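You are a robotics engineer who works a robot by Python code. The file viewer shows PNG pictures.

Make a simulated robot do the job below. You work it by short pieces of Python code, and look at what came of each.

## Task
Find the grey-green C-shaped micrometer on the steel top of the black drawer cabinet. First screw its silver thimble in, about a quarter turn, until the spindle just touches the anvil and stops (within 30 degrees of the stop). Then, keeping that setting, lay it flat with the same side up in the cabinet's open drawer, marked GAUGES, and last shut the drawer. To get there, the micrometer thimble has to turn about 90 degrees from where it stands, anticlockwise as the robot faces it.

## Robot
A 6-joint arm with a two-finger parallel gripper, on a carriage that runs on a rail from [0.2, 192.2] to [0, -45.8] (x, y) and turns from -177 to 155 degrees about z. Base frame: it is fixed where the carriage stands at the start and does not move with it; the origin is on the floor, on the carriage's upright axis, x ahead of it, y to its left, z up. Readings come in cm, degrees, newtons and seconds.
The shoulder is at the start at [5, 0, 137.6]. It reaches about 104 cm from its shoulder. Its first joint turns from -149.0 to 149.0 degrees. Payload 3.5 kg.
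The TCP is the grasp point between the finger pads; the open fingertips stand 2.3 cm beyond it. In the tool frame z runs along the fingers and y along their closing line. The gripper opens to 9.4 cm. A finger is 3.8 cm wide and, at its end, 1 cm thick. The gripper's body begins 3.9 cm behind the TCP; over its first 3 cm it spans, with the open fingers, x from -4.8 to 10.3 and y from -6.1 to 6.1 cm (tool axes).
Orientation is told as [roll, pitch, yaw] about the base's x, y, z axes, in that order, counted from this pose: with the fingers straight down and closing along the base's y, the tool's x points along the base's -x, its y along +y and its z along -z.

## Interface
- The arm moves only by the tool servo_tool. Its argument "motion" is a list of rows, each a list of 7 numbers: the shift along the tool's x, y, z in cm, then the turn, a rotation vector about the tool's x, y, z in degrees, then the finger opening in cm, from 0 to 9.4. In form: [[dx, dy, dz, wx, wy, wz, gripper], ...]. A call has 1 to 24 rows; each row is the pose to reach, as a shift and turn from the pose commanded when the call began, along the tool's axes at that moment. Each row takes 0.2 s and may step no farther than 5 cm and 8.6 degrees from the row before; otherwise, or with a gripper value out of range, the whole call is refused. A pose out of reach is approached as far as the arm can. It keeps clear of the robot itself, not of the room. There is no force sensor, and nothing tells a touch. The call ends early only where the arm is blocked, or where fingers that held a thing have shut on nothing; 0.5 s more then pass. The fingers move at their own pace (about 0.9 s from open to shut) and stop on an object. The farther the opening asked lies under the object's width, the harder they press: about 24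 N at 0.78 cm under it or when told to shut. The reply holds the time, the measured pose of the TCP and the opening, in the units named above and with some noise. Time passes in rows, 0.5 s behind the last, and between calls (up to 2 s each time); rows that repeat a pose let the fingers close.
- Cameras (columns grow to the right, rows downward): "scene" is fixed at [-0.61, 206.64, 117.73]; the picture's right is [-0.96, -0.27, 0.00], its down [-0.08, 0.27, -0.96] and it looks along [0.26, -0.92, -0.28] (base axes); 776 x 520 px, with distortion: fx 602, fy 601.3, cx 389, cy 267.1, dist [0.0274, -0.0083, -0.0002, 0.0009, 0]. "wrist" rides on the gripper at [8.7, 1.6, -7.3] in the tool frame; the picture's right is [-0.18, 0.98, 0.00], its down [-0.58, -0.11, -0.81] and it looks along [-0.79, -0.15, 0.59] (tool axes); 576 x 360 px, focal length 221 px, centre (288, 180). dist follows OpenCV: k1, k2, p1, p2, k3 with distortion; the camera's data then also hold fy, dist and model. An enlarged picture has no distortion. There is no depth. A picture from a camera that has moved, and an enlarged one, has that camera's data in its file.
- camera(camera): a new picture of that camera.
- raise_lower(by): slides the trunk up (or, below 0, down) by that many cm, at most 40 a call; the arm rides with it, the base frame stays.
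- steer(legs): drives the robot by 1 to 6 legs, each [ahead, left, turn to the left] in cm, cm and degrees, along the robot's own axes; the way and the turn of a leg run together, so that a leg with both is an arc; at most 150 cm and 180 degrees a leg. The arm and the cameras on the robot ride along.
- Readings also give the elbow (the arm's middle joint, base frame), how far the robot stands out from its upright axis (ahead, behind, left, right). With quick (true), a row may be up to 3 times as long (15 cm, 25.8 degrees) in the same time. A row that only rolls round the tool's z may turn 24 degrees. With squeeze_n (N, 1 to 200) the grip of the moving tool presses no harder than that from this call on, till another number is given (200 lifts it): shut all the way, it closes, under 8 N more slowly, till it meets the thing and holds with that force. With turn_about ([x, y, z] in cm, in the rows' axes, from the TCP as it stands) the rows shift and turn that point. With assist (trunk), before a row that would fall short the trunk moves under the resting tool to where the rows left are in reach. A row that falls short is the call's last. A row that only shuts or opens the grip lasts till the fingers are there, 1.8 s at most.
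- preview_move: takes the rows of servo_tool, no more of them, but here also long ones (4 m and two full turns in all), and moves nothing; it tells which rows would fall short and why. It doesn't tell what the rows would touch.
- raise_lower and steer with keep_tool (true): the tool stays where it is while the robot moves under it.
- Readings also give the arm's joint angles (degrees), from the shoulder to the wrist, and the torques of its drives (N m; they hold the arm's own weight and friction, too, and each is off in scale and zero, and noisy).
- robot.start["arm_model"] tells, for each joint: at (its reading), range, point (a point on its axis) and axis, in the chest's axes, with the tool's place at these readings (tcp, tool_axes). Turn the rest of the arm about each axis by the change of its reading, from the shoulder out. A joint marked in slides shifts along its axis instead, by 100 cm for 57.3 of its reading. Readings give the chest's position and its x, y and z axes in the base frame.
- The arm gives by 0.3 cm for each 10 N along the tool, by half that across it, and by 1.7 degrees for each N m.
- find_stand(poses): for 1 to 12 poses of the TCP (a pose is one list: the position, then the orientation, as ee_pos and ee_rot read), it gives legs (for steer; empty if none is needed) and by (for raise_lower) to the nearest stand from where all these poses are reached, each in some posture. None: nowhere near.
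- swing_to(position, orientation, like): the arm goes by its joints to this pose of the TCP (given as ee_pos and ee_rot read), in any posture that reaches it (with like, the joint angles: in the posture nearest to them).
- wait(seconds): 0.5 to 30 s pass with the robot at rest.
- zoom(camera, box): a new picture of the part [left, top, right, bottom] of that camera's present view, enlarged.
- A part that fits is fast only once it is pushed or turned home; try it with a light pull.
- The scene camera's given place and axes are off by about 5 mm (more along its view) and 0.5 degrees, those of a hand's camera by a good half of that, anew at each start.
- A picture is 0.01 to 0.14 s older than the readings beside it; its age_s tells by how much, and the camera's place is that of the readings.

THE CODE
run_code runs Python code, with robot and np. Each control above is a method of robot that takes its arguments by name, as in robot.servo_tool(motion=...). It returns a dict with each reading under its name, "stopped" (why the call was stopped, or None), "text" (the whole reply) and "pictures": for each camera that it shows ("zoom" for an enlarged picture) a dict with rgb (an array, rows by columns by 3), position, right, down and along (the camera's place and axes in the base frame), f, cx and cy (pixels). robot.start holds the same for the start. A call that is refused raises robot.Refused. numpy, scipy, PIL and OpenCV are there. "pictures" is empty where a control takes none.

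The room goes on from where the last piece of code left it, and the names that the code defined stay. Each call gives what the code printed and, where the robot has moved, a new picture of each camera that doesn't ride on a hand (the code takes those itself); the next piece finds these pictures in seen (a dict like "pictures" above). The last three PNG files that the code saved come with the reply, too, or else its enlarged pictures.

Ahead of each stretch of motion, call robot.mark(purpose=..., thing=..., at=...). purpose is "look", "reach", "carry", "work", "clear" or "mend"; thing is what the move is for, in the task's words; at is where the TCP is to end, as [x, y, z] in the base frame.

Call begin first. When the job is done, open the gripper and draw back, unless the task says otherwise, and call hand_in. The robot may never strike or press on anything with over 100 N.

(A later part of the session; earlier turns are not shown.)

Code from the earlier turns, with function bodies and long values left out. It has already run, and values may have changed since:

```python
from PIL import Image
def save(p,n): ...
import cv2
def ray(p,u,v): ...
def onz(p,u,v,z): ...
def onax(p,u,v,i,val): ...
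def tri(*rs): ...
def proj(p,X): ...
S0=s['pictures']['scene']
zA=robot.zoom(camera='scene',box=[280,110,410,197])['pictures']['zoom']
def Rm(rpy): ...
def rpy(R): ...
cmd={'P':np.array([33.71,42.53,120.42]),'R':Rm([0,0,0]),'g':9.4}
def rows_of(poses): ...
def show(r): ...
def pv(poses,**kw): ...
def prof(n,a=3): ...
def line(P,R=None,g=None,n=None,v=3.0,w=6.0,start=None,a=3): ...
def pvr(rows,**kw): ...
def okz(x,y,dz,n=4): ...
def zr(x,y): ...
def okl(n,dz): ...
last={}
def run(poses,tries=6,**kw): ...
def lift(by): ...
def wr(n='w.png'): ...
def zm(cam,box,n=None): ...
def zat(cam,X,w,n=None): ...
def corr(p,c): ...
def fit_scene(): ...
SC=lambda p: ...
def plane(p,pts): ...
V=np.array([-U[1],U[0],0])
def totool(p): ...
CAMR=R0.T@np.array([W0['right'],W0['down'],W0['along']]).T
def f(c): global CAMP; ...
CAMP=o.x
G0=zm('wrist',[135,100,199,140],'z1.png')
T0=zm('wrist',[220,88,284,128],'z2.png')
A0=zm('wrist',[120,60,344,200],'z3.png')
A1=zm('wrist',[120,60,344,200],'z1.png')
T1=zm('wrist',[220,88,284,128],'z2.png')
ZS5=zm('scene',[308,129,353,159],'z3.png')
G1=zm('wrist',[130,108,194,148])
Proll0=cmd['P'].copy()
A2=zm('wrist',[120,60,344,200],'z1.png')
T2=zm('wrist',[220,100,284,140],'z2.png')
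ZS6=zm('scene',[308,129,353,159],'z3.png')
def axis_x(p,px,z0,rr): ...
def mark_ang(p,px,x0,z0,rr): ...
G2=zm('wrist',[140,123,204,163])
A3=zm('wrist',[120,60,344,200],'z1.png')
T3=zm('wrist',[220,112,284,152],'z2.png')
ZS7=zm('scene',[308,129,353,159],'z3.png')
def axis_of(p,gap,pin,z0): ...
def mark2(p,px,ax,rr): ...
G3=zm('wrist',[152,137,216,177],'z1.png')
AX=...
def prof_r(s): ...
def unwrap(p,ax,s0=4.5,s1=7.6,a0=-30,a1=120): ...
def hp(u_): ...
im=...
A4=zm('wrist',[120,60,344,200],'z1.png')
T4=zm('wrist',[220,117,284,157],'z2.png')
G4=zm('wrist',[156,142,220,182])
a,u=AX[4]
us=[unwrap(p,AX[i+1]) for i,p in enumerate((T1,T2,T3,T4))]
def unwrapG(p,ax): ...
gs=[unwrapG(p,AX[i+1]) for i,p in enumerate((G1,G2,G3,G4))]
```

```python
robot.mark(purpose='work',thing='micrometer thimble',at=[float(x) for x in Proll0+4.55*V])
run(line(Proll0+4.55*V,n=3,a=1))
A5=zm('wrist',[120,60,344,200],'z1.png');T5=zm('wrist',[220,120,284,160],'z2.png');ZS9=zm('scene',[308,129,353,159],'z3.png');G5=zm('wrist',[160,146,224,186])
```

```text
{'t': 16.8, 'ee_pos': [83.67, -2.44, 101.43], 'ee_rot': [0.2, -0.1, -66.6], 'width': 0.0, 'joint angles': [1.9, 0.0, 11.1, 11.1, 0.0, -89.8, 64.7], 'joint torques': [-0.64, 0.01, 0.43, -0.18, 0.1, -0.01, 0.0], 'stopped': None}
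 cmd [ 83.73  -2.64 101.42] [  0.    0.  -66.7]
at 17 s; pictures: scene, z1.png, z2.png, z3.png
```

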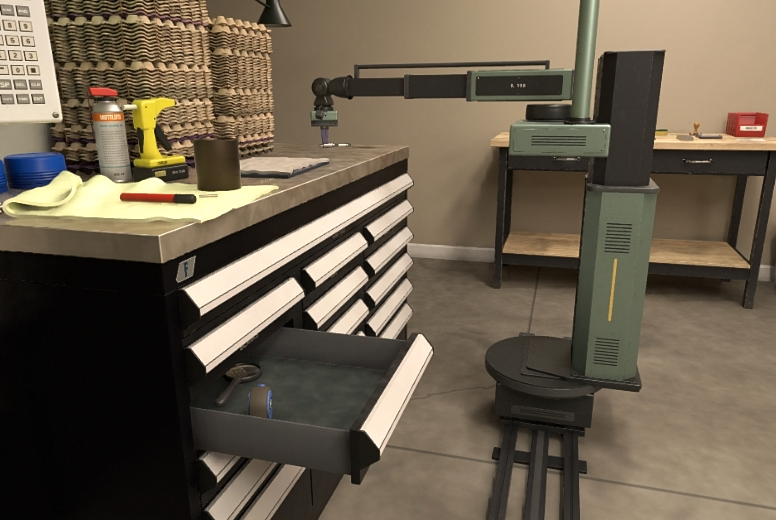

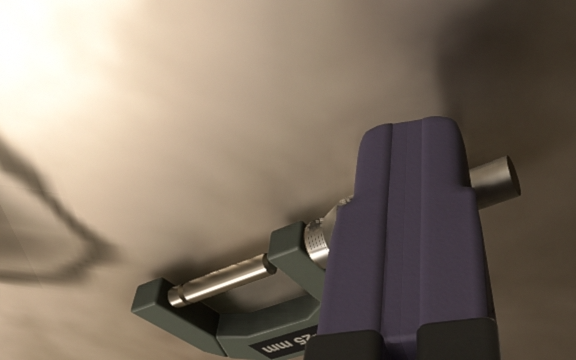

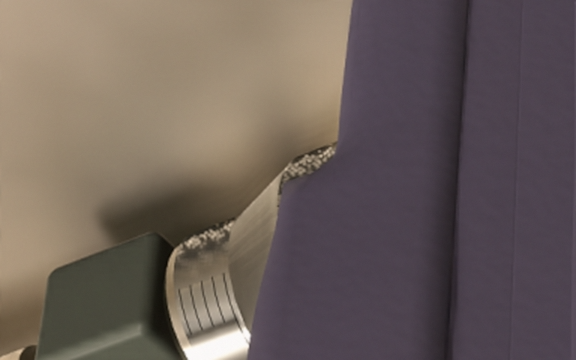

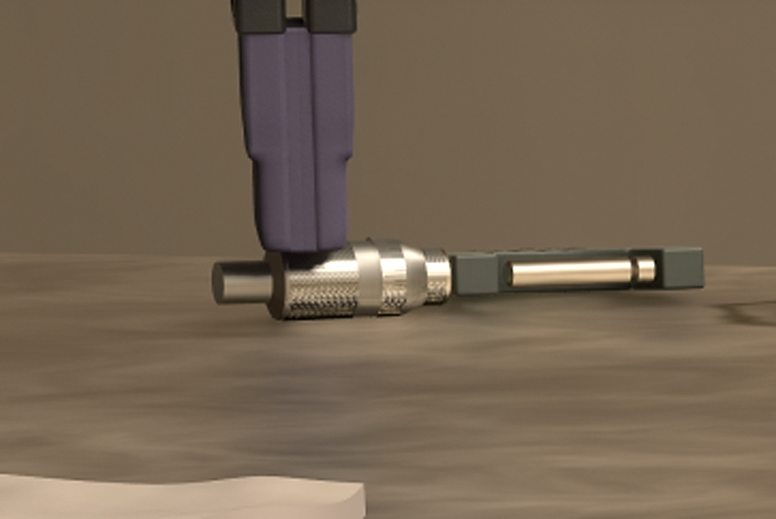

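```python
AX[5]=axis_of(A5,(193,291),(494,181),3.2);a,u=AX[5]
yw=np.degrees(np.arctan2(u[0],u[1]));print(a,'yaw',yw.round(1),'x at y=0',(a-u*a[1]/u[1])[0].round(2))
Uw=cmd['R']@u;ang2=np.degrees(np.arctan2(Uw[1],Uw[0]));Vw=np.array([-Uw[1],Uw[0],0]);print(ang2)
Gw=cmd['P']+cmd['R']@a
tgt=Gw+7.7*Uw-1.0*Vw
robot.mark(purpose='clear',thing='micrometer thimble',at=[float(cmd['P'][0]),float(cmd['P'][1]),102.4])
lift(1.0)
tgt[2]=cmd['P'][2]
robot.mark(purpose='reach',thing='micrometer',at=[float(x) for x in tgt])
run(line(tgt,Rm([0,0,ang2-90]),n=4,a=2))
A6=zm('wrist',[120,60,344,200],'z1.png');T6=zm('wrist',[220,85,284,125],'z2.png');ZS10=zm('scene',[308,129,353,159],'z3.png');G6=zm('wrist',[135,97,199,137])
```

```text
[-3.38 -7.82  3.2 ] yaw 15.7 x at y=0 -1.19
38.963358222655366
{'t': 17.5, 'ee_pos': [83.77, -2.53, 102.49], 'ee_rot': [0.2, -0.1, -66.5], 'width': 0.0, 'joint angles': [1.9, 0.0, 11.1, 11.1, 0.0, -89.8, 64.7], 'joint torques': [-0.01, -0.01, -0.06, 0.01, 0.01, 0.0, -0.01], 'stopped': None}
 chest [-0.04, -0.09, 119.57] cmd [ 83.73  -2.64 102.42]
{'t': 18.6, 'ee_pos': [84.45, -4.79, 102.44], 'ee_rot': [0.2, 0.0, -50.9], 'width': 0.0, 'joint angles': [3.5, 0.0, 11.3, 11.3, 0.2, -89.8, 47.4], 'joint torques': [-0.31, 0.02, -0.59, -0.43, -0.03, -0.01, 0.01], 'stopped': None}
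 cmd [ 84.5   -4.77 102.42] [  0.     0.   -51.04]
at 19 s; pictures: scene, z1.png, z2.png, z3.png
```

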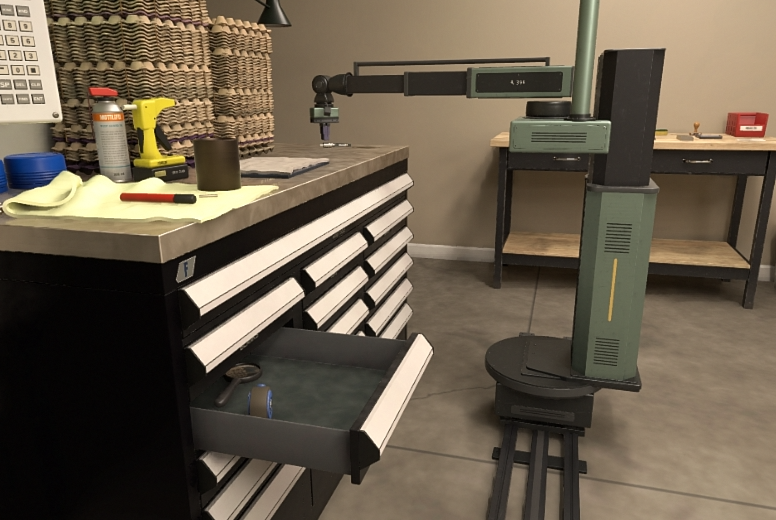

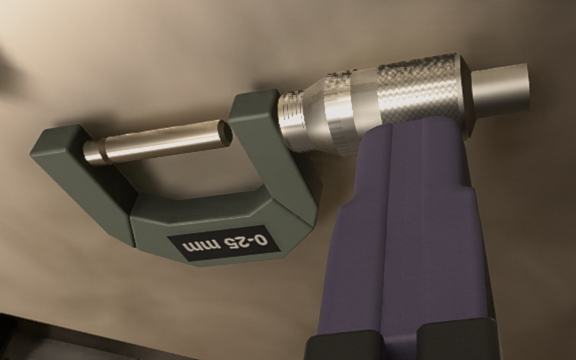

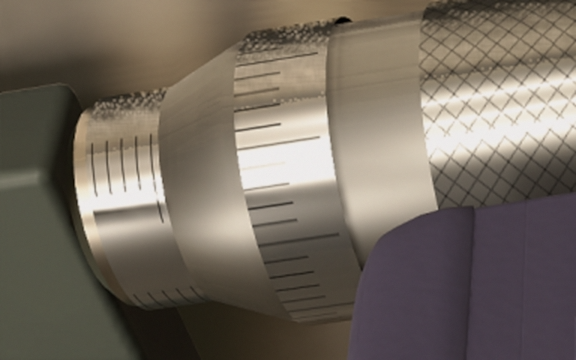

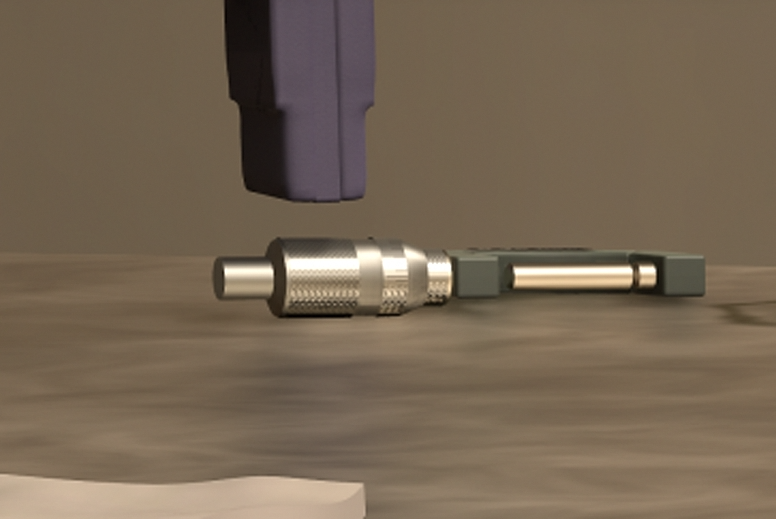

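```python
def axis_t(p,gap,pin,z0,dz=0.22):
    q=totool(p);a=onz(q,*gap,z0+0.17);b=onz(q,*pin,z0-0.1);u=(b-a)/np.linalg.norm(b-a);return a,u
AX[0]=axis_t(A0,(113,164),(502,105),3.8);AX[6]=axis_t(A6,(113,150),(503,88),4.05)
print('0',AX[0],mark2(T0,(290,56),AX[0],0.1),[mark2(T0,m,AX[0],0.92) for m in ((311,125),(323,220))],mark2(T0,(157,255),AX[0],0.66),mark2(T0,(145,167),AX[0],0.66))
print('6',AX[6],mark2(T6,(290,25),AX[6],0.1),[mark2(T6,m,AX[6],0.92) for m in ((316,53),(319,137),(339,234))],mark2(T6,(163,222),AX[6],0.66),mark2(T6,(151,134),AX[6],0.66))
Image.fromarray(np.hstack([unwrap(T0,AX[0]),unwrap(T6,AX[6])])).save('z1.png')
def gapm(g):
    out=[]
    for row in range(140,185,2):
        y=g[row-1:row+2].astype(float).mean((0,2));d=np.gradient(cv2.GaussianBlur(y[None],(0,0),1.5)[0])
        i2=int(np.argmin(d));i1=int(np.argmax(d[:i2]));i3=i2+int(np.argmax(d[i2:]))
        c=lambda i:np.sum(np.arange(i-6,i+7)*d[i-6:i+7]**2)/np.sum(d[i-6:i+7]**2)
        out.append(((c(i2)-c(i1))*0.05,(c(i3)-c(i2))*0.05))
    out=np.array(out);print('anvil, gap mm',np.median(out,0).round(3).tolist(),'ratio',np.median(out[:,1]/out[:,0]).round(4))
gs=[unwrapG(G0,AX[0]),unwrapG(G6,AX[6])]
for g in gs: gapm(g)
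Image.fromarray(np.vstack([np.hstack([G0['rgb'],G6['rgb']]),np.hstack([T0['rgb'],T6['rgb']])])).save('z2.png')
```

```text
0 (array([ 0.86, -7.82,  3.97]), array([ 0.01,  1.  , -0.03])) (120.6, 6.11, 0.79) [(55.3, 6.39, 0.92), (19.6, 6.37, 0.92)] (9.0, 5.15, 0.66) (57.6, 5.19, 0.66)
6 (array([ 1.09, -7.75,  4.22]), array([ 0.01,  1.  , -0.03])) (119.2, 6.11, 0.8) [(71.6, 6.42, 0.92), (38.6, 6.4, 0.92), (0.3, 6.37, 0.92)] (11.1, 5.19, 0.66) (58.9, 5.23, 0.66)
anvil, gap mm [4.051, 2.052] ratio 0.5062
anvil, gap mm [4.053, 1.92] ratio 0.4738
at 19 s; pictures: z1.png, z2.png
```

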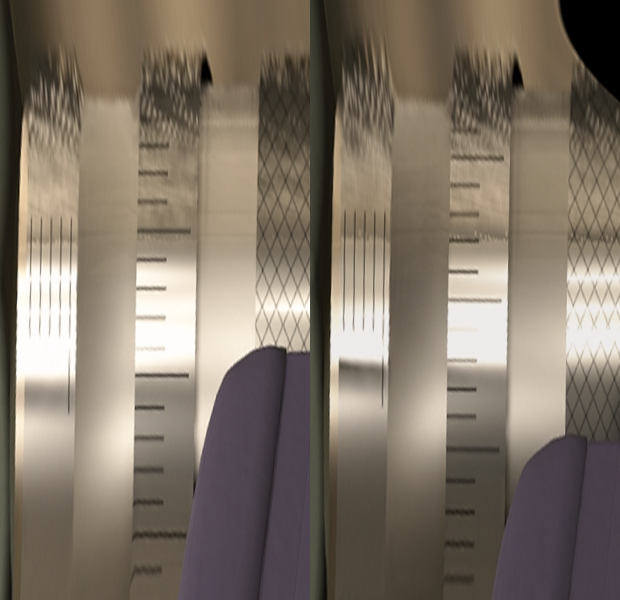

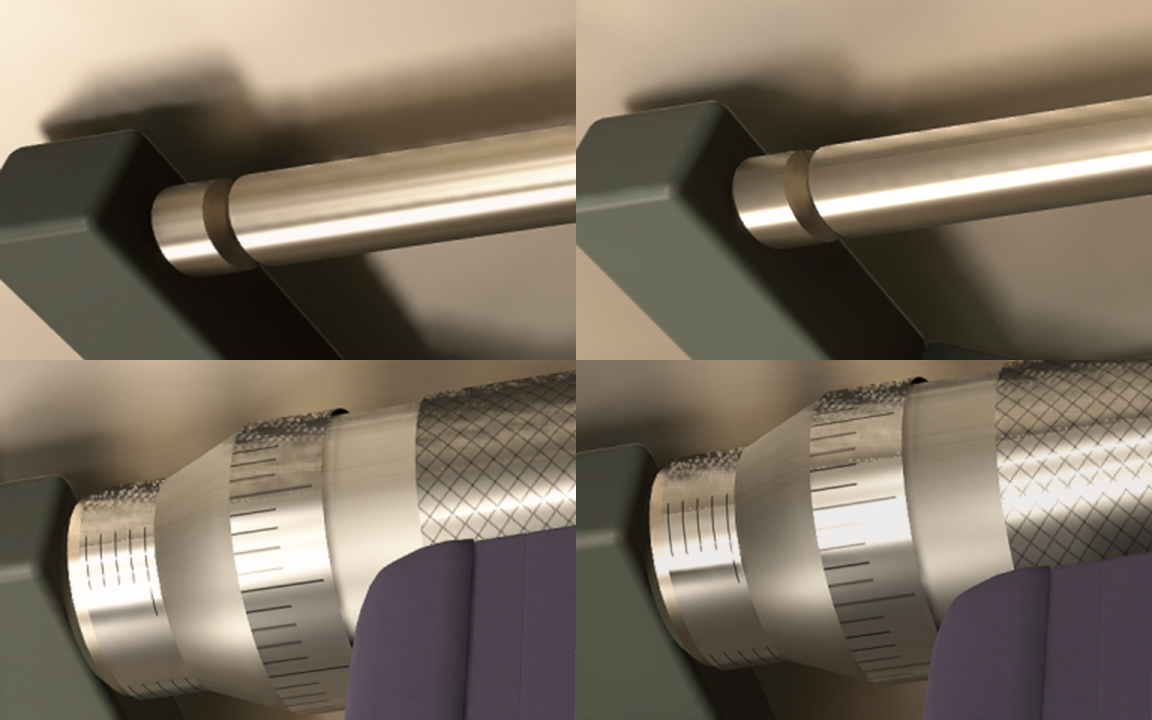

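```python
K6=zm('wrist',[240,76,312,121])
def unwrap2(p,ax,s0,s1,a0,a1,rr,ns,na):
    a,u=ax;ez=np.array([0,0,-1.]);ez=ez-u*(ez@u);ez/=np.linalg.norm(ez);ex=np.cross(u,-ez)
    ss=np.linspace(s0,s1,ns);aa=np.radians(np.linspace(a1,a0,na));Sg,Ag=np.meshgrid(ss,aa)
    X=a+Sg[...,None]*u+rr*(np.sin(Ag)[...,None]*ex+np.cos(Ag)[...,None]*ez)
    px=proj(totool(p),X.reshape(-1,3)).reshape(*Sg.shape,2).astype(np.float32)
    return cv2.remap(p['rgb'],px[...,0],px[...,1],cv2.INTER_CUBIC)
ks=[unwrap2(p,AX[i],5.8,8.0,20,100,0.92,660,801) for p,i in ((T0,0),(T6,6))]
def dark(k):
    g=cv2.cvtColor(k,cv2.COLOR_RGB2GRAY).astype(np.float32)
    c=cv2.morphologyEx(g,cv2.MORPH_CLOSE,np.ones((21,15),np.uint8));return (c-g)/(c+10)
Image.fromarray(np.hstack(ks)).save('z1.png')
for k in ks:
    D=dark(k);angs=np.linspace(100,20,801);ss=np.linspace(5.8,8.0,660)
    ra=(angs>38)&(angs<85)
    # ring marks
    y=D[ra][:,(ss>5.92)&(ss<6.1)].mean(1);w=np.hanning(len(y))
    best=max(np.arange(6.5,8,0.01),key=lambda P_:abs(np.sum(w*(y-y.mean())*np.exp(2j*np.pi*angs[ra]/P_))))
    ph=np.angle(np.sum(w*(y-y.mean())*np.exp(2j*np.pi*(angs[ra]-60)/best)))/2/np.pi*best+60
    print('ring period',best,'mark at',ph)
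    cs=(ss>7.12)&(ss<7.9);Y=D[ra][:,cs];Y=(Y-Y.mean())*np.outer(np.hanning(Y.shape[0]),np.hanning(Y.shape[1]))
    res=[]
    for sg in (1,-1):
        bb=None
        for P_ in np.arange(7,14,0.05):
            v=np.exp(2j*np.pi*(angs[ra]-60)/P_)@Y
            for Q in np.arange(0.1,0.25,0.002):
                c=v@np.exp(sg*2j*np.pi*(ss[cs]-7.5)/Q)
                if bb is None or abs(c)>abs(bb[0]): bb=(c,P_,Q)
        res.append(bb);print(' knurl',sg,abs(bb[0]).round(0),bb[1].round(2),bb[2].round(3),'phase',(np.angle(bb[0])/2/np.pi).round(3))
sl=[unwrap2(p,AX[i],4.6,5.5,30,75,0.66,360,180) for i,p in enumerate((T0,T1,T2,T3,T4,T5,T6))]
Image.fromarray(np.vstack([np.hstack(sl[:4]),np.hstack(sl[4:]+[sl[0]])])).save('z2.png')
```

```text
ring period 7.069999999999988 mark at 61.82914104487141
 knurl 1 673.0 9.0 0.142 phase -0.362
 knurl -1 695.0 8.6 0.142 phase -0.41
ring period 7.0399999999999885 mark at 59.179097309814274
 knurl 1 600.0 9.0 0.138 phase -0.27
 knurl -1 633.0 8.55 0.14 phase -0.468
at 19 s; pictures: z1.png, z2.png
```

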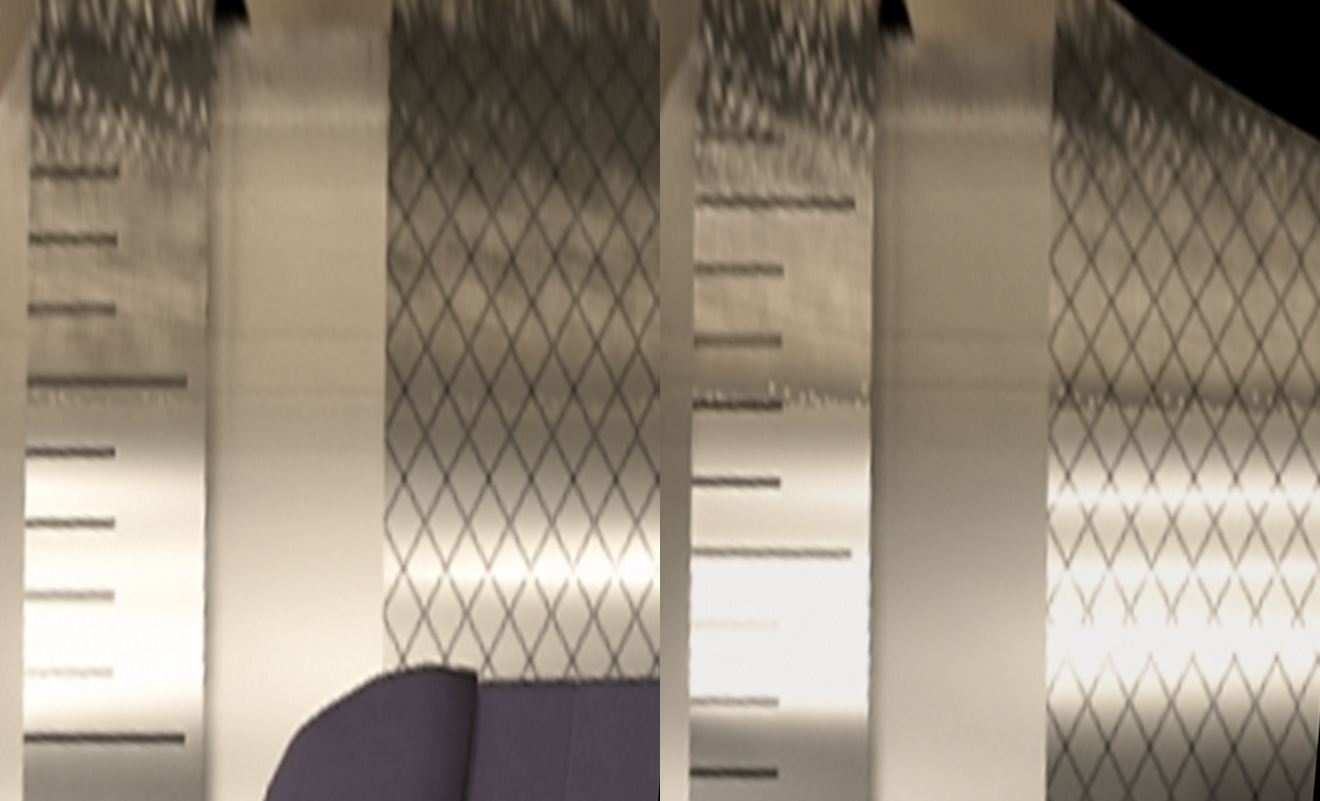

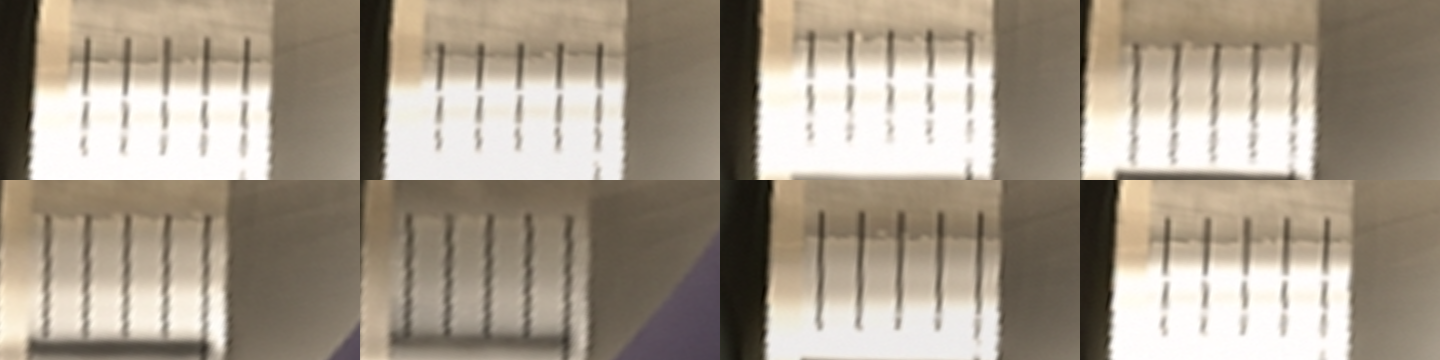

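```python
for i,p in enumerate((T0,T1,T2,T3,T4,T5,T6)):
    k=unwrap2(p,AX[i],4.5,5.5,38,62,0.66,400,97)
    out=[]
    for gam in (1.0,2.2):
        g=(cv2.cvtColor(k,cv2.COLOR_RGB2GRAY).astype(float)/255)**gam
        rs=[]
        for r0 in range(0,96,8):
            y=g[r0:r0+8].mean(0)
            dk=cv2.morphologyEx(y[None],cv2.MORPH_CLOSE,np.ones((1,21),np.uint8))[0]-y
            x0=max(range(70,150),key=lambda x:sum(dk[x+40*j] for j in range(5)))
            xs=[np.average(np.arange(x0+40*j-8,x0+40*j+9),weights=dk[x0+40*j-8:x0+40*j+9]**2+1e-12) for j in range(5)]
            co=np.polyfit(range(5),xs,1);x4=np.mean(xs)+80
            d=-np.gradient(y);lo=int(x4+11);e=lo+int(np.argmax(d[lo:lo+25]))
            xe=np.average(np.arange(e-5,e+6),weights=np.clip(d[e-5:e+6],0,None)**2+1e-12)
            rs.append((xe-np.polyval(co,4))/co[0])
        out.append(np.median(rs).round(3)); 
        if gam==2.2: print(i,out,np.array(rs))
```

```text
0 [np.float64(0.637), np.float64(0.622)] [0.63 0.6  0.63 0.63 0.62 0.6  0.6  0.62 0.63 0.6  0.62 0.62]
1 [np.float64(0.641), np.float64(0.623)] [0.65 0.64 0.63 0.63 0.62 0.6  0.61 0.6  0.62 0.64 0.62 0.62]
2 [np.float64(0.587), np.float64(0.57)] [0.58 0.57 0.56 0.55 0.57 0.55 0.56 0.57 0.58 0.57 0.6  0.57]
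3 [np.float64(0.531), np.float64(0.515)] [0.51 0.53 0.52 0.48 0.48 0.48 0.5  0.53 0.52 0.5  0.53 0.53]
4 [np.float64(0.511), np.float64(0.488)] [0.51 0.49 0.51 0.53 0.47 0.49 0.46 0.49 0.46 0.49 0.51 0.5 ]
5 [np.float64(0.504), np.float64(0.49)] [0.5  0.49 0.5  0.52 0.49 0.49 0.46 0.46 0.48 0.49 0.49 0.51]
6 [np.float64(0.515), np.float64(0.5)] [0.5  0.5  0.51 0.51 0.5  0.49 0.49 0.5  0.49 0.47 0.51 0.51]
at 19 s; pictures: none, as the robot has not moved
```

```python
FR=zm('wrist',[120,84,264,174]);q=totool(FR)
# top-down rectified view on the frame's top plane
def rect(q,z0,xr,yr,k=70):
    xs=np.arange(xr[1],xr[0],-1/k);ys=np.arange(yr[0],yr[1],1/k);Yg,Xg=np.meshgrid(ys,xs)
    px=proj(q,np.stack([Xg,Yg,np.full_like(Xg,z0)],-1).reshape(-1,3)).reshape(*Xg.shape,2).astype(np.float32)
    im=cv2.remap(q['rgb'],px[...,0],px[...,1],cv2.INTER_CUBIC).copy()
    st=1 if k>30 else 5
    for x in range(int(np.ceil(xr[0]/st))*st,int(xr[1])+1,st):
        r_=int((xr[1]-x)*k);cv2.line(im,(0,r_),(im.shape[1],r_),(255,255,0),1);cv2.putText(im,str(x),(2,r_-2),0,0.45,(255,0,0),1)
    for y in range(int(np.ceil(yr[0]/st))*st,int(yr[1])+1,st):
        c_=int((y-yr[0])*k);cv2.line(im,(c_,0),(c_,im.shape[0]),(255,255,0),1);cv2.putText(im,str(y),(c_+2,12),0,0.45,(255,0,0),1)
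    return im
Image.fromarray(rect(q,3.78,(-4.5,3),(-10.5,-1))).save('z1.png')
D1=zm('scene',[160,300,460,500],'z2.png');q=SC(D1)
print('top near corner',onz(SC(S0),160,236,97.2),'far',onz(SC(zA),768,212,97.2))
for xf in (56.5,57.5,58.5):
    A=onax(SC(S0),192,407,0,xf);print(xf,'wall top at front',A,'bottom',onax(SC(S0),196,447,0,xf))
    print('   near wall end',onz(SC(S0),350,431,A[2]),'far wall',onz(SC(S0),281,328,A[2]),onz(SC(S0),407,341,A[2]))
```

```text
top near corner [ 55.06 133.16  97.2 ] far [ 56.76 -21.59  97.2 ]
56.5 wall top at front [ 56.5  127.95  66.09] bottom [ 56.5  127.97  58.37]
   near wall end [ 28.16 127.81  66.09] far wall [57.6  91.59 66.09] [28.33 91.02 66.09]
57.5 wall top at front [ 57.5  126.58  65.19] bottom [ 57.5  126.61  57.34]
   near wall end [ 28.67 126.44  65.19] far wall [58.62 89.59 65.19] [28.84 89.01 65.19]
58.5 wall top at front [ 58.5  125.21  64.3 ] bottom [ 58.5  125.24  56.31]
   near wall end [ 29.18 125.07  64.3 ] far wall [59.64 87.59 64.3 ] [29.35 87.   64.3 ]
at 19 s; pictures: z1.png, z2.png
```

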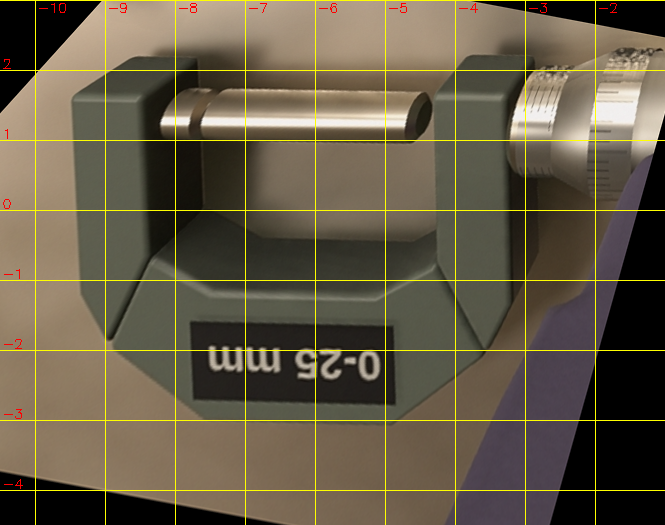

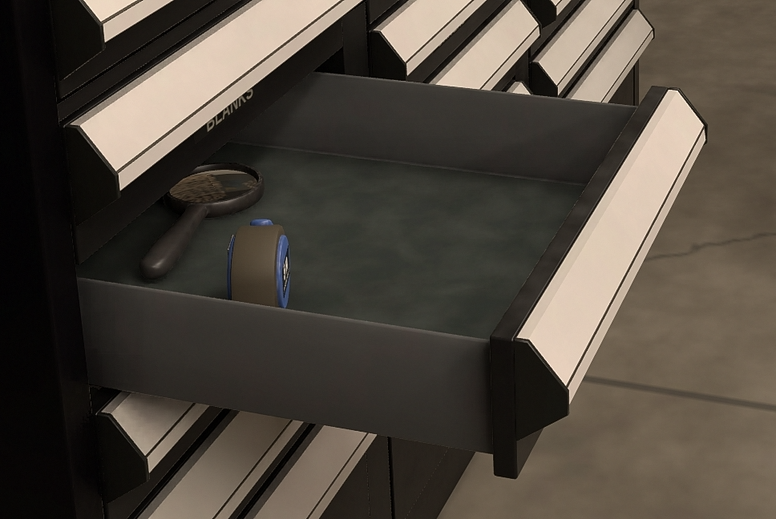

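```python
tgt=cmd['P']+cmd['R']@np.array([-2.0,-6.35,0])
robot.mark(purpose='reach',thing='micrometer',at=[float(tgt[0]),float(tgt[1]),99.85])
ps=line(tgt,g=7.6,n=6,a=2);ps=[(p,R,min(7.6,7.6*(i+1)/3)) for i,(p,R,g) in enumerate(ps)]
run(ps)
W7=wr();Z7=zm('wrist',[180,30,420,180]);Image.fromarray(rect(totool(Z7),3.78,(-2.5,5),(-6,9))).save('z1.png');ZS11=zm('scene',[305,123,365,163],'z2.png')
```

```text
{'t': 20.3, 'ee_pos': [80.75, -10.22, 102.45], 'ee_rot': [-0.2, 0.2, -50.9], 'width': 7.65, 'joint angles': [7.7, 0.0, 10.5, 10.5, 0.0, -90.2, 43.2], 'joint torques': [-0.38, 0.03, 0.12, 0.2, -0.03, -0.06, 0.02], 'stopped': None}
 cmd [ 80.82 -10.32 102.42] [  0.     0.   -51.04]
at 20 s; pictures: scene, w.png, z1.png, z2.png
```

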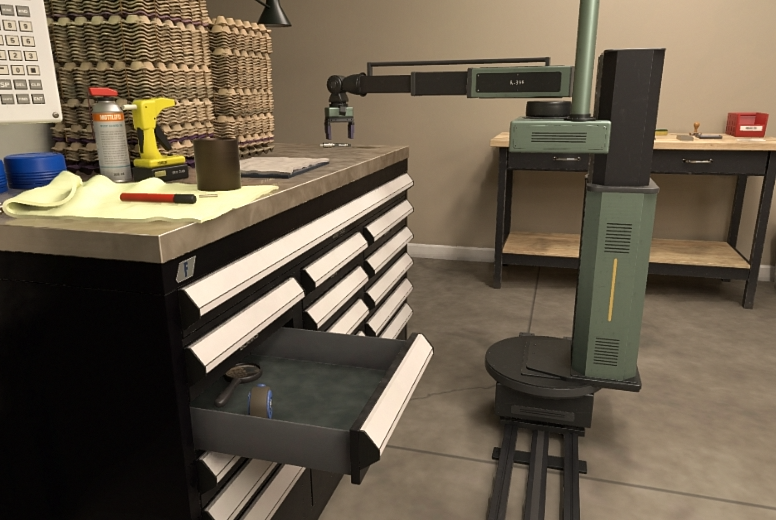

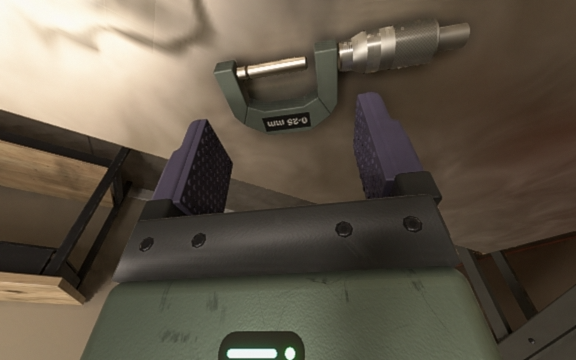

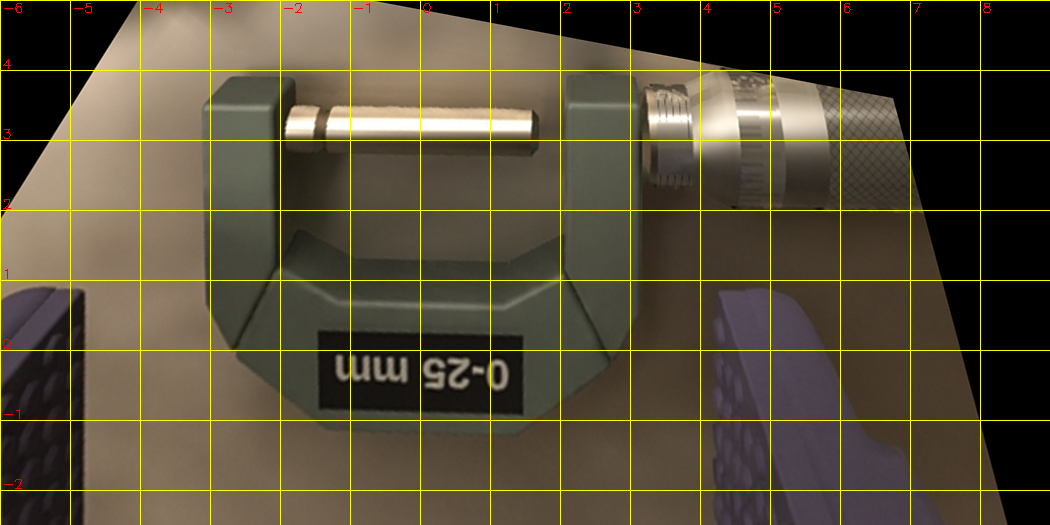

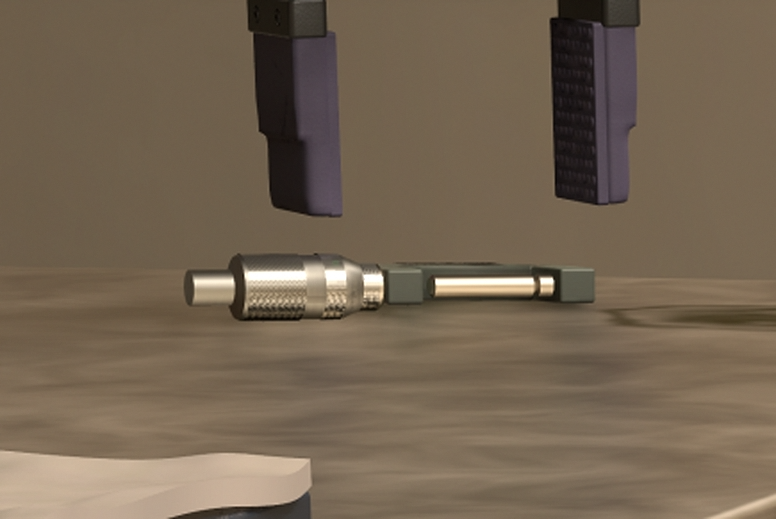

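```python
tgt=cmd['P']+cmd['R']@np.array([-0.18,0,0])
robot.mark(purpose='reach',thing='micrometer',at=[float(tgt[0]),float(tgt[1]),99.85])
run([(tgt,cmd['R'],7.6)])
lift(-2.57)
W8=wr();Z8=zm('wrist',[320,40,480,140],'z1.png');ZS12=zm('scene',[305,123,365,163],'z2.png')
```

```text
{'t': 20.7, 'ee_pos': [80.86, -10.3, 102.35], 'ee_rot': [-0.2, 0.2, -50.9], 'width': 7.65, 'joint angles': [7.7, 0.0, 10.5, 10.5, 0.0, -90.2, 43.1], 'joint torques': [0.11, 0.03, -0.15, -0.57, 0.03, -0.04, -0.02], 'stopped': None}
 cmd [ 80.93 -10.46 102.42] [  0.     0.   -51.04]
{'t': 21.7, 'ee_pos': [80.94, -10.3, 99.74], 'ee_rot': [-0.2, 0.2, -50.9], 'width': 7.65, 'joint angles': [7.7, 0.0, 10.5, 10.5, 0.0, -90.2, 43.1], 'joint torques': [-0.07, -0.01, -0.35, 0.05, 0.01, 0.01, -0.01], 'stopped': None}
 chest [-0.06, -0.05, 116.91] cmd [ 80.93 -10.46  99.85]
at 22 s; pictures: scene, w.png, z1.png, z2.png
```

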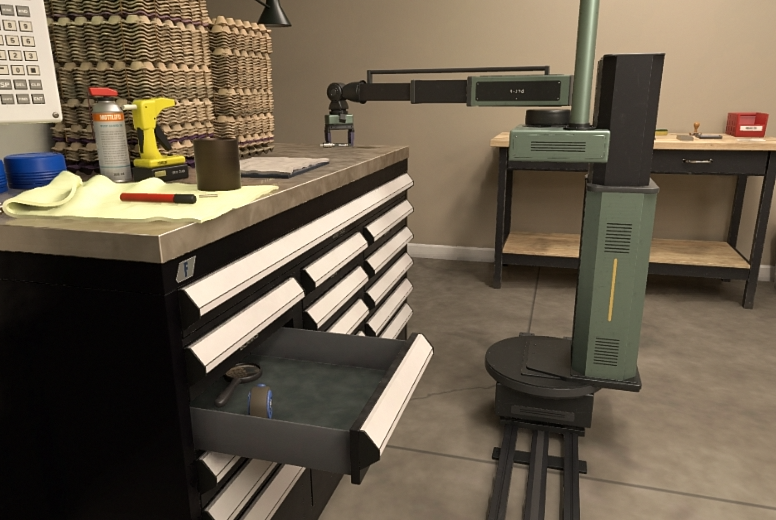

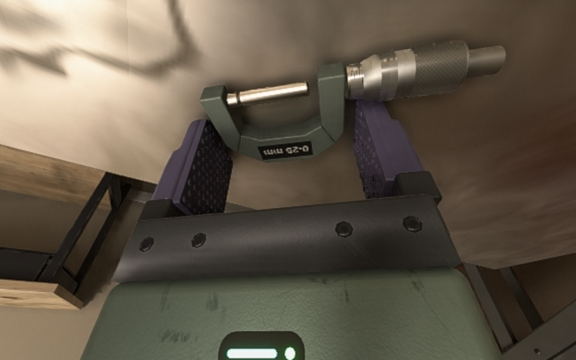

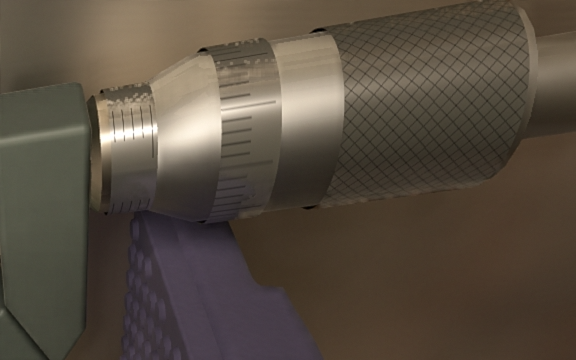

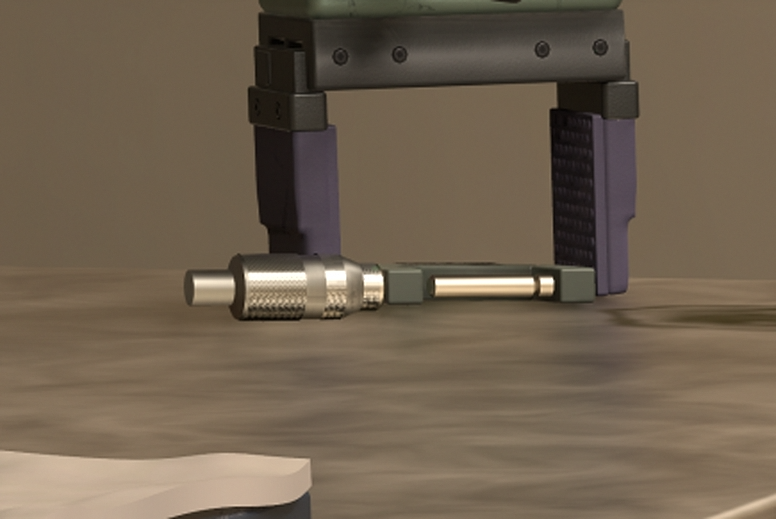

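```python
robot.mark(purpose='reach',thing='micrometer',at=[float(x) for x in cmd['P']])
run([(cmd['P'],cmd['R'],5.2)])
W9=wr(None)
robot.mark(purpose='carry',thing='micrometer',at=[39,100,60.5])
if last['width']>5.7:
    lift(6)
W10=wr();Z10=zm('wrist',[320,40,480,140],'z1.png');ZS13=zm('scene',[305,110,365,150],'z2.png')
```

```text
{'t': 22.4, 'ee_pos': [80.94, -10.3, 99.74], 'ee_rot': [-0.2, 0.1, -50.9], 'width': 6.41, 'joint angles': [7.7, 0.0, 10.5, 10.5, 0.0, -90.2, 43.1], 'joint torques': [-0.26, 0.03, -0.15, 0.11, 0.03, -0.01, 0.0], 'stopped': None}
 cmd [ 80.93 -10.46  99.85] [  0.     0.   -51.04]
{'t': 23.7, 'ee_pos': [80.82, -10.28, 105.95], 'ee_rot': [-0.2, 0.1, -50.9], 'width': 6.41, 'joint angles': [7.7, 0.0, 10.5, 10.5, -0.1, -90.2, 43.1], 'joint torques': [-0.08, 0.01, -0.01, -0.16, 0.02, -0.05, 0.0], 'stopped': None}
 chest [-0.04, -0.01, 123.09] cmd [ 80.93 -10.46 105.85]
at 24 s; pictures: scene, w.png, z1.png, z2.png
```

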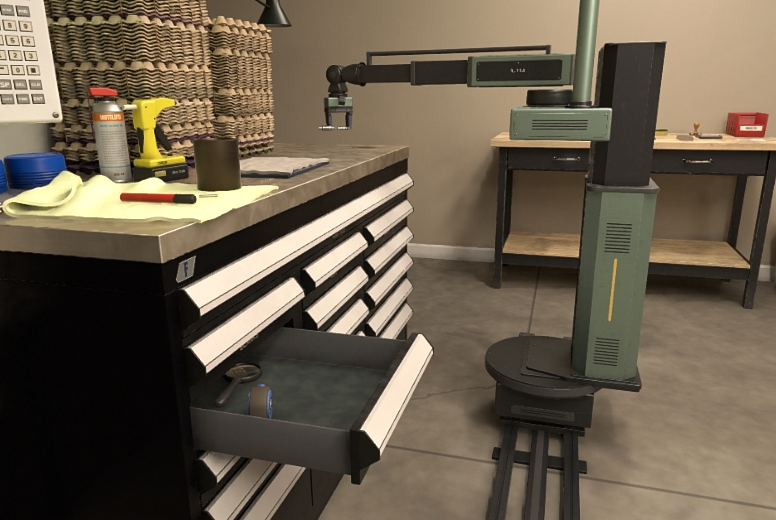

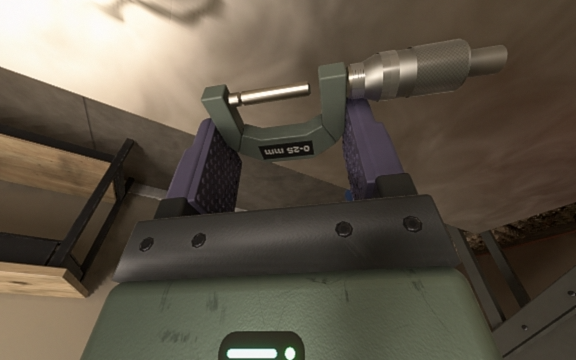

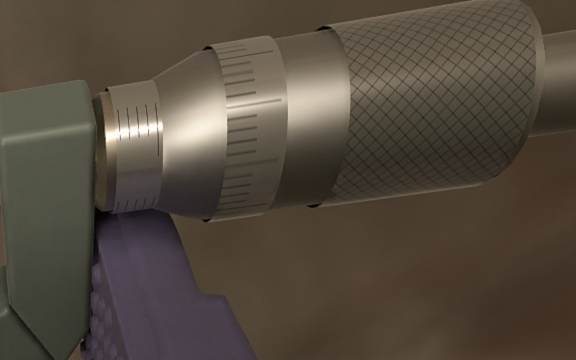

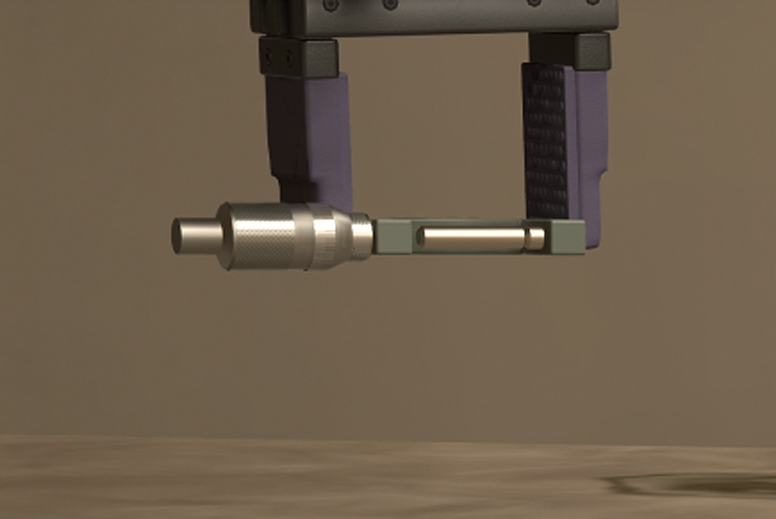

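```python
robot.mark(purpose='carry',thing='micrometer',at=[39,100,60.5])
ps=line([39,40,cmd['P'][2]],Rm([0,0,-90]),n=20,a=4)
run(ps)
Wa=wr('z1.png')
if last['width']>5.7 and np.linalg.norm(np.array(last['ee_pos'][:2])-[39,40])<2:
    r=robot.steer(legs=[[0,60,0]]);last.update(r);print(r['text'])
W11=wr()
```

```text
{'t': 25.5, 'ee_pos': [68.24, 4.61, 105.88], 'ee_rot': [-0.1, 0.2, -62.8], 'width': 6.41, 'joint angles': [-4.1, 0.0, 6.7, 6.7, 0.2, -90.2, 66.9], 'joint torques': [0.1, 0.01, -0.49, -0.3, 0.1, -0.06, -0.04], 'stopped': None}
 short: row 7: the arm can't take that pose from this posture; short by 1.1 cm and 1.0 deg f 0.74 cmd [ 68.51   4.49 105.85] [  0.     0.   -62.58]
{'t': 27.6, 'ee_pos': [47.98, 29.1, 105.87], 'ee_rot': [0.0, 0.4, -81.5], 'width': 6.41, 'joint angles': [-33.9, 0.0, 3.4, 3.4, 0.3, -89.9, 115.5], 'joint torques': [0.03, 0.02, 0.31, 0.25, 0.09, 0.0, -0.04], 'stopped': None}
 short: row 9: the arm can't take that pose from this posture; short by 2.0 cm and 1.0 deg f 0.52 cmd [ 48.13  29.01 105.85] [  0.     0.   -81.52]
{'t': 29.4, 'ee_pos': [38.47, 39.98, 105.79], 'ee_rot': [0.1, 0.0, -89.7], 'width': 6.41, 'joint angles': [-50.0, 0.0, 3.5, 3.5, 0.0, -89.9, 139.7], 'joint torques': [-0.1, 0.02, 0.38, 0.4, -0.01, 0.09, 0.0], 'stopped': None}
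 cmd [ 39.    40.   105.85] [  0.   0. -90.]
t: 32.9
ee_pos: [38.37, 99.3, 105.77]
ee_rot: [0.1, 0.0, -89.5]
width: 6.41
joint angles: [-50.0, 0.0, 3.5, 3.5, 0.0, -89.9, 139.7]
joint torques: [-0.15, 0.02, 0.14, -0.11, -0.05, -0.01, 0.0]
elbow: [31.88, 91.74, 123.25]
trunk travel left (down, up): [-75.6, 21.4]
robot x, y, heading: [-0.46, 58.91, 0.2]
stands out: [43.8, 28.7, 154.2, 125.9]
chest position: [0.18, 59.1, 123.06]
chest axes: [[1.0, 0.0047, -0.0001], [-0.0047, 1.0, -0.0003], [0.0001, 0.0003, 1.0]]
at 33 s; pictures: scene, z1.png, w.png
```

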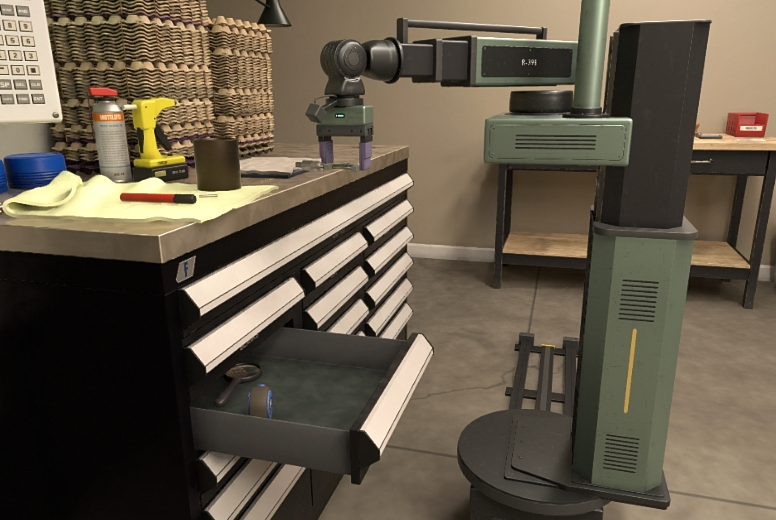

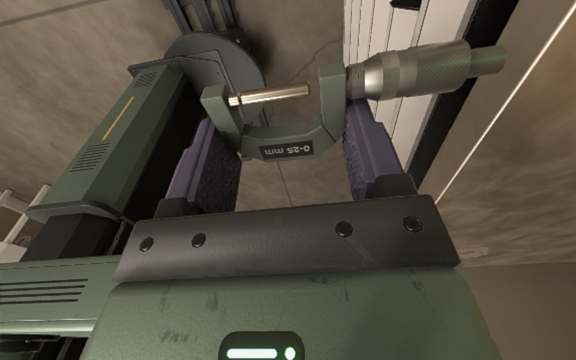

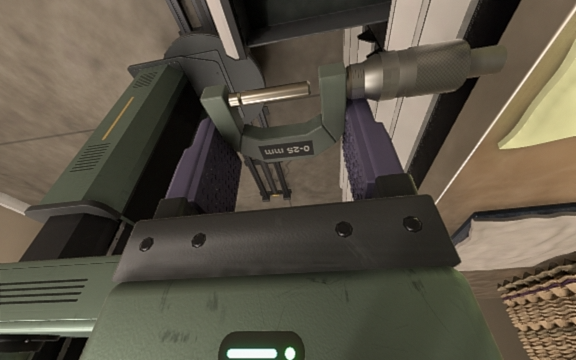

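```python
cmd['P']=np.array([38.5,99.2,105.85]);cmd['R']=Rm([0,0,-89.8])
def WC(p):
    q=dict(p);Rc=np.array([p['right'],p['down'],p['along']]).T;Rt=Rc@CAMR.T
    q['position']=p['position']+Rt@(CAMP-np.array([8.7,1.63,-7.25]));return q
Zd=zm('wrist',[180,0,404,140],'z1.png')
ZS14=zm('scene',[285,105,405,185],'z2.png')
D2=zm('scene',[255,300,450,430],'z3.png')
```

```text
at 33 s; pictures: z1.png, z2.png, z3.png
```

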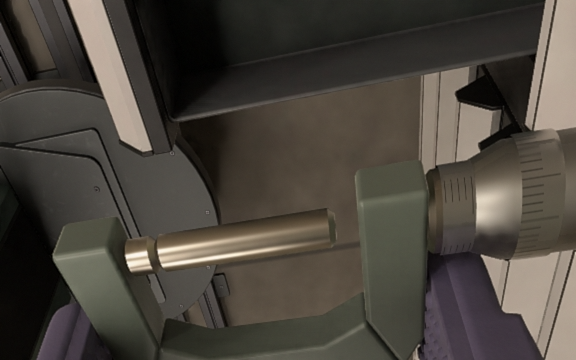

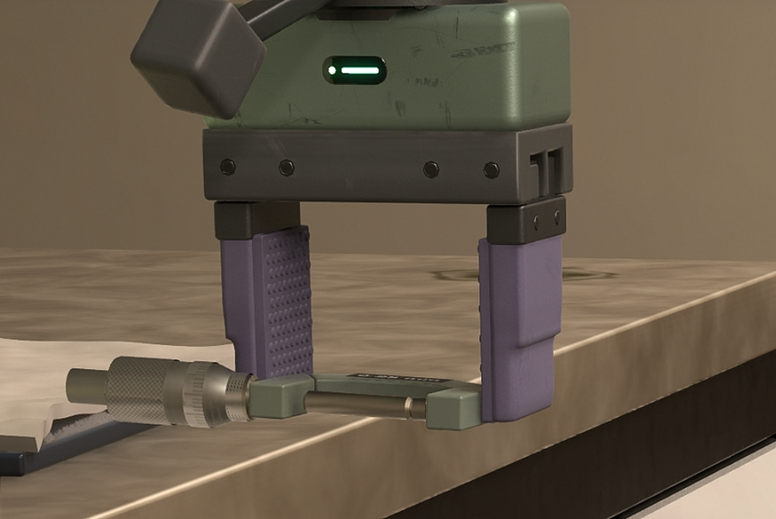

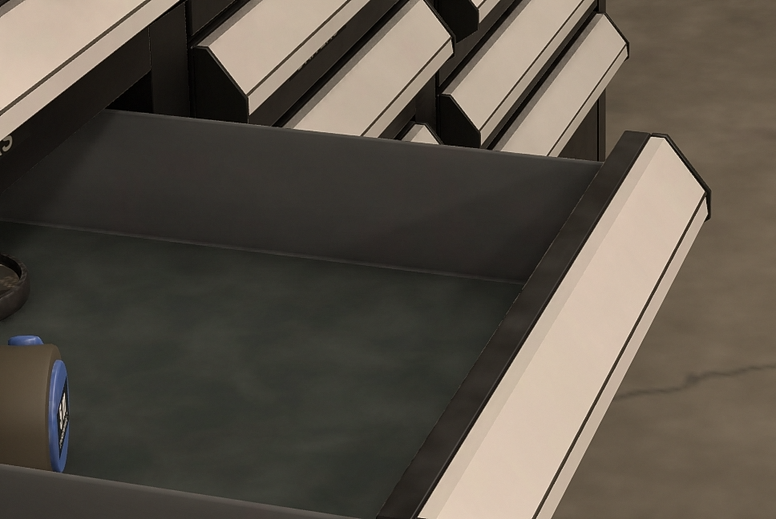

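```python
Pq=np.array(last['ee_pos']);Rq=Rm(last['ee_rot'])
for t,px in (([1.9,-3.3,2.3],(483,421)),([1.9,-4.2,2.3],(516,421)),([-1.9,-4.2,2.3],(551,405))):
    X=Pq+Rq@np.array(t); print(X,proj(SC(ZS14),X),px)
def line3(p1,a,p2,b):
    n1=plane(p1,a);n2=plane(p2,b);d=np.cross(n1,n2);d/=np.linalg.norm(d)
    A=np.array([n1,n2,[1,0,0]]);return np.linalg.solve(A,[n1@p1['position'],n2@p2['position'],40]),d
print('far wall top',line3(WC(Zd),[(178,117),(535,49)],SC(D2),[(107,111),(600,162)]))
print('far wall floor',line3(WC(Zd),[(229,67),(540,6)],SC(D2),[(0,220),(522,283)]))
print('panel top far inner corner',tri(ray(WC(Zd),171,152),ray(SC(D2),625,132)))
print('panel top far outer corner',tri(ray(WC(Zd),153,155),ray(SC(D2),652,133)))
print('handle nose far',tri(ray(WC(Zd),121,143),ray(SC(D2),711,194)))
```

```text
[ 35.06 101.17 103.46] [478.3  425.85] (483, 421)
[ 34.16 101.16 103.46] [508.43 426.91] (516, 421)
[ 34.19  97.36 103.46] [548.23 410.72] (551, 405)
far wall top (array([40.  , 89.75, 65.55]), array([-1.  ,  0.01,  0.01]))
far wall floor (array([40.  , 89.82, 57.81]), array([-1.  ,  0.01,  0.01]))
panel top far inner corner (array([28.02, 87.88, 66.74]), [0.03, 0.03])
panel top far outer corner (array([26.53, 87.94, 66.85]), [0.07, 0.07])
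handle nose far (array([23.23, 87.91, 63.58]), [0.13, 0.13])
at 33 s; pictures: none, as the robot has not moved
```

```python
robot.mark(purpose='carry',thing='micrometer',at=[38.5,99.2,60.2])
lift(-40)
W12=wr();D3=zm('scene',[255,300,450,430],'z1.png');D4=zm('scene',[290,320,400,394],'z2.png')
```

```text
{'t': 37.8, 'ee_pos': [38.45, 99.29, 65.83], 'ee_rot': [0.1, 0.0, -89.5], 'width': 6.41, 'joint angles': [-49.9, 0.0, 3.5, 3.5, 0.0, -89.9, 139.7], 'joint torques': [-0.01, 0.01, -0.16, 0.01, 0.01, 0.05, -0.01], 'stopped': None}
 chest [0.11, 59.2, 83.07] cmd [38.5  99.2  65.85]
at 38 s; pictures: scene, w.png, z1.png, z2.png
```

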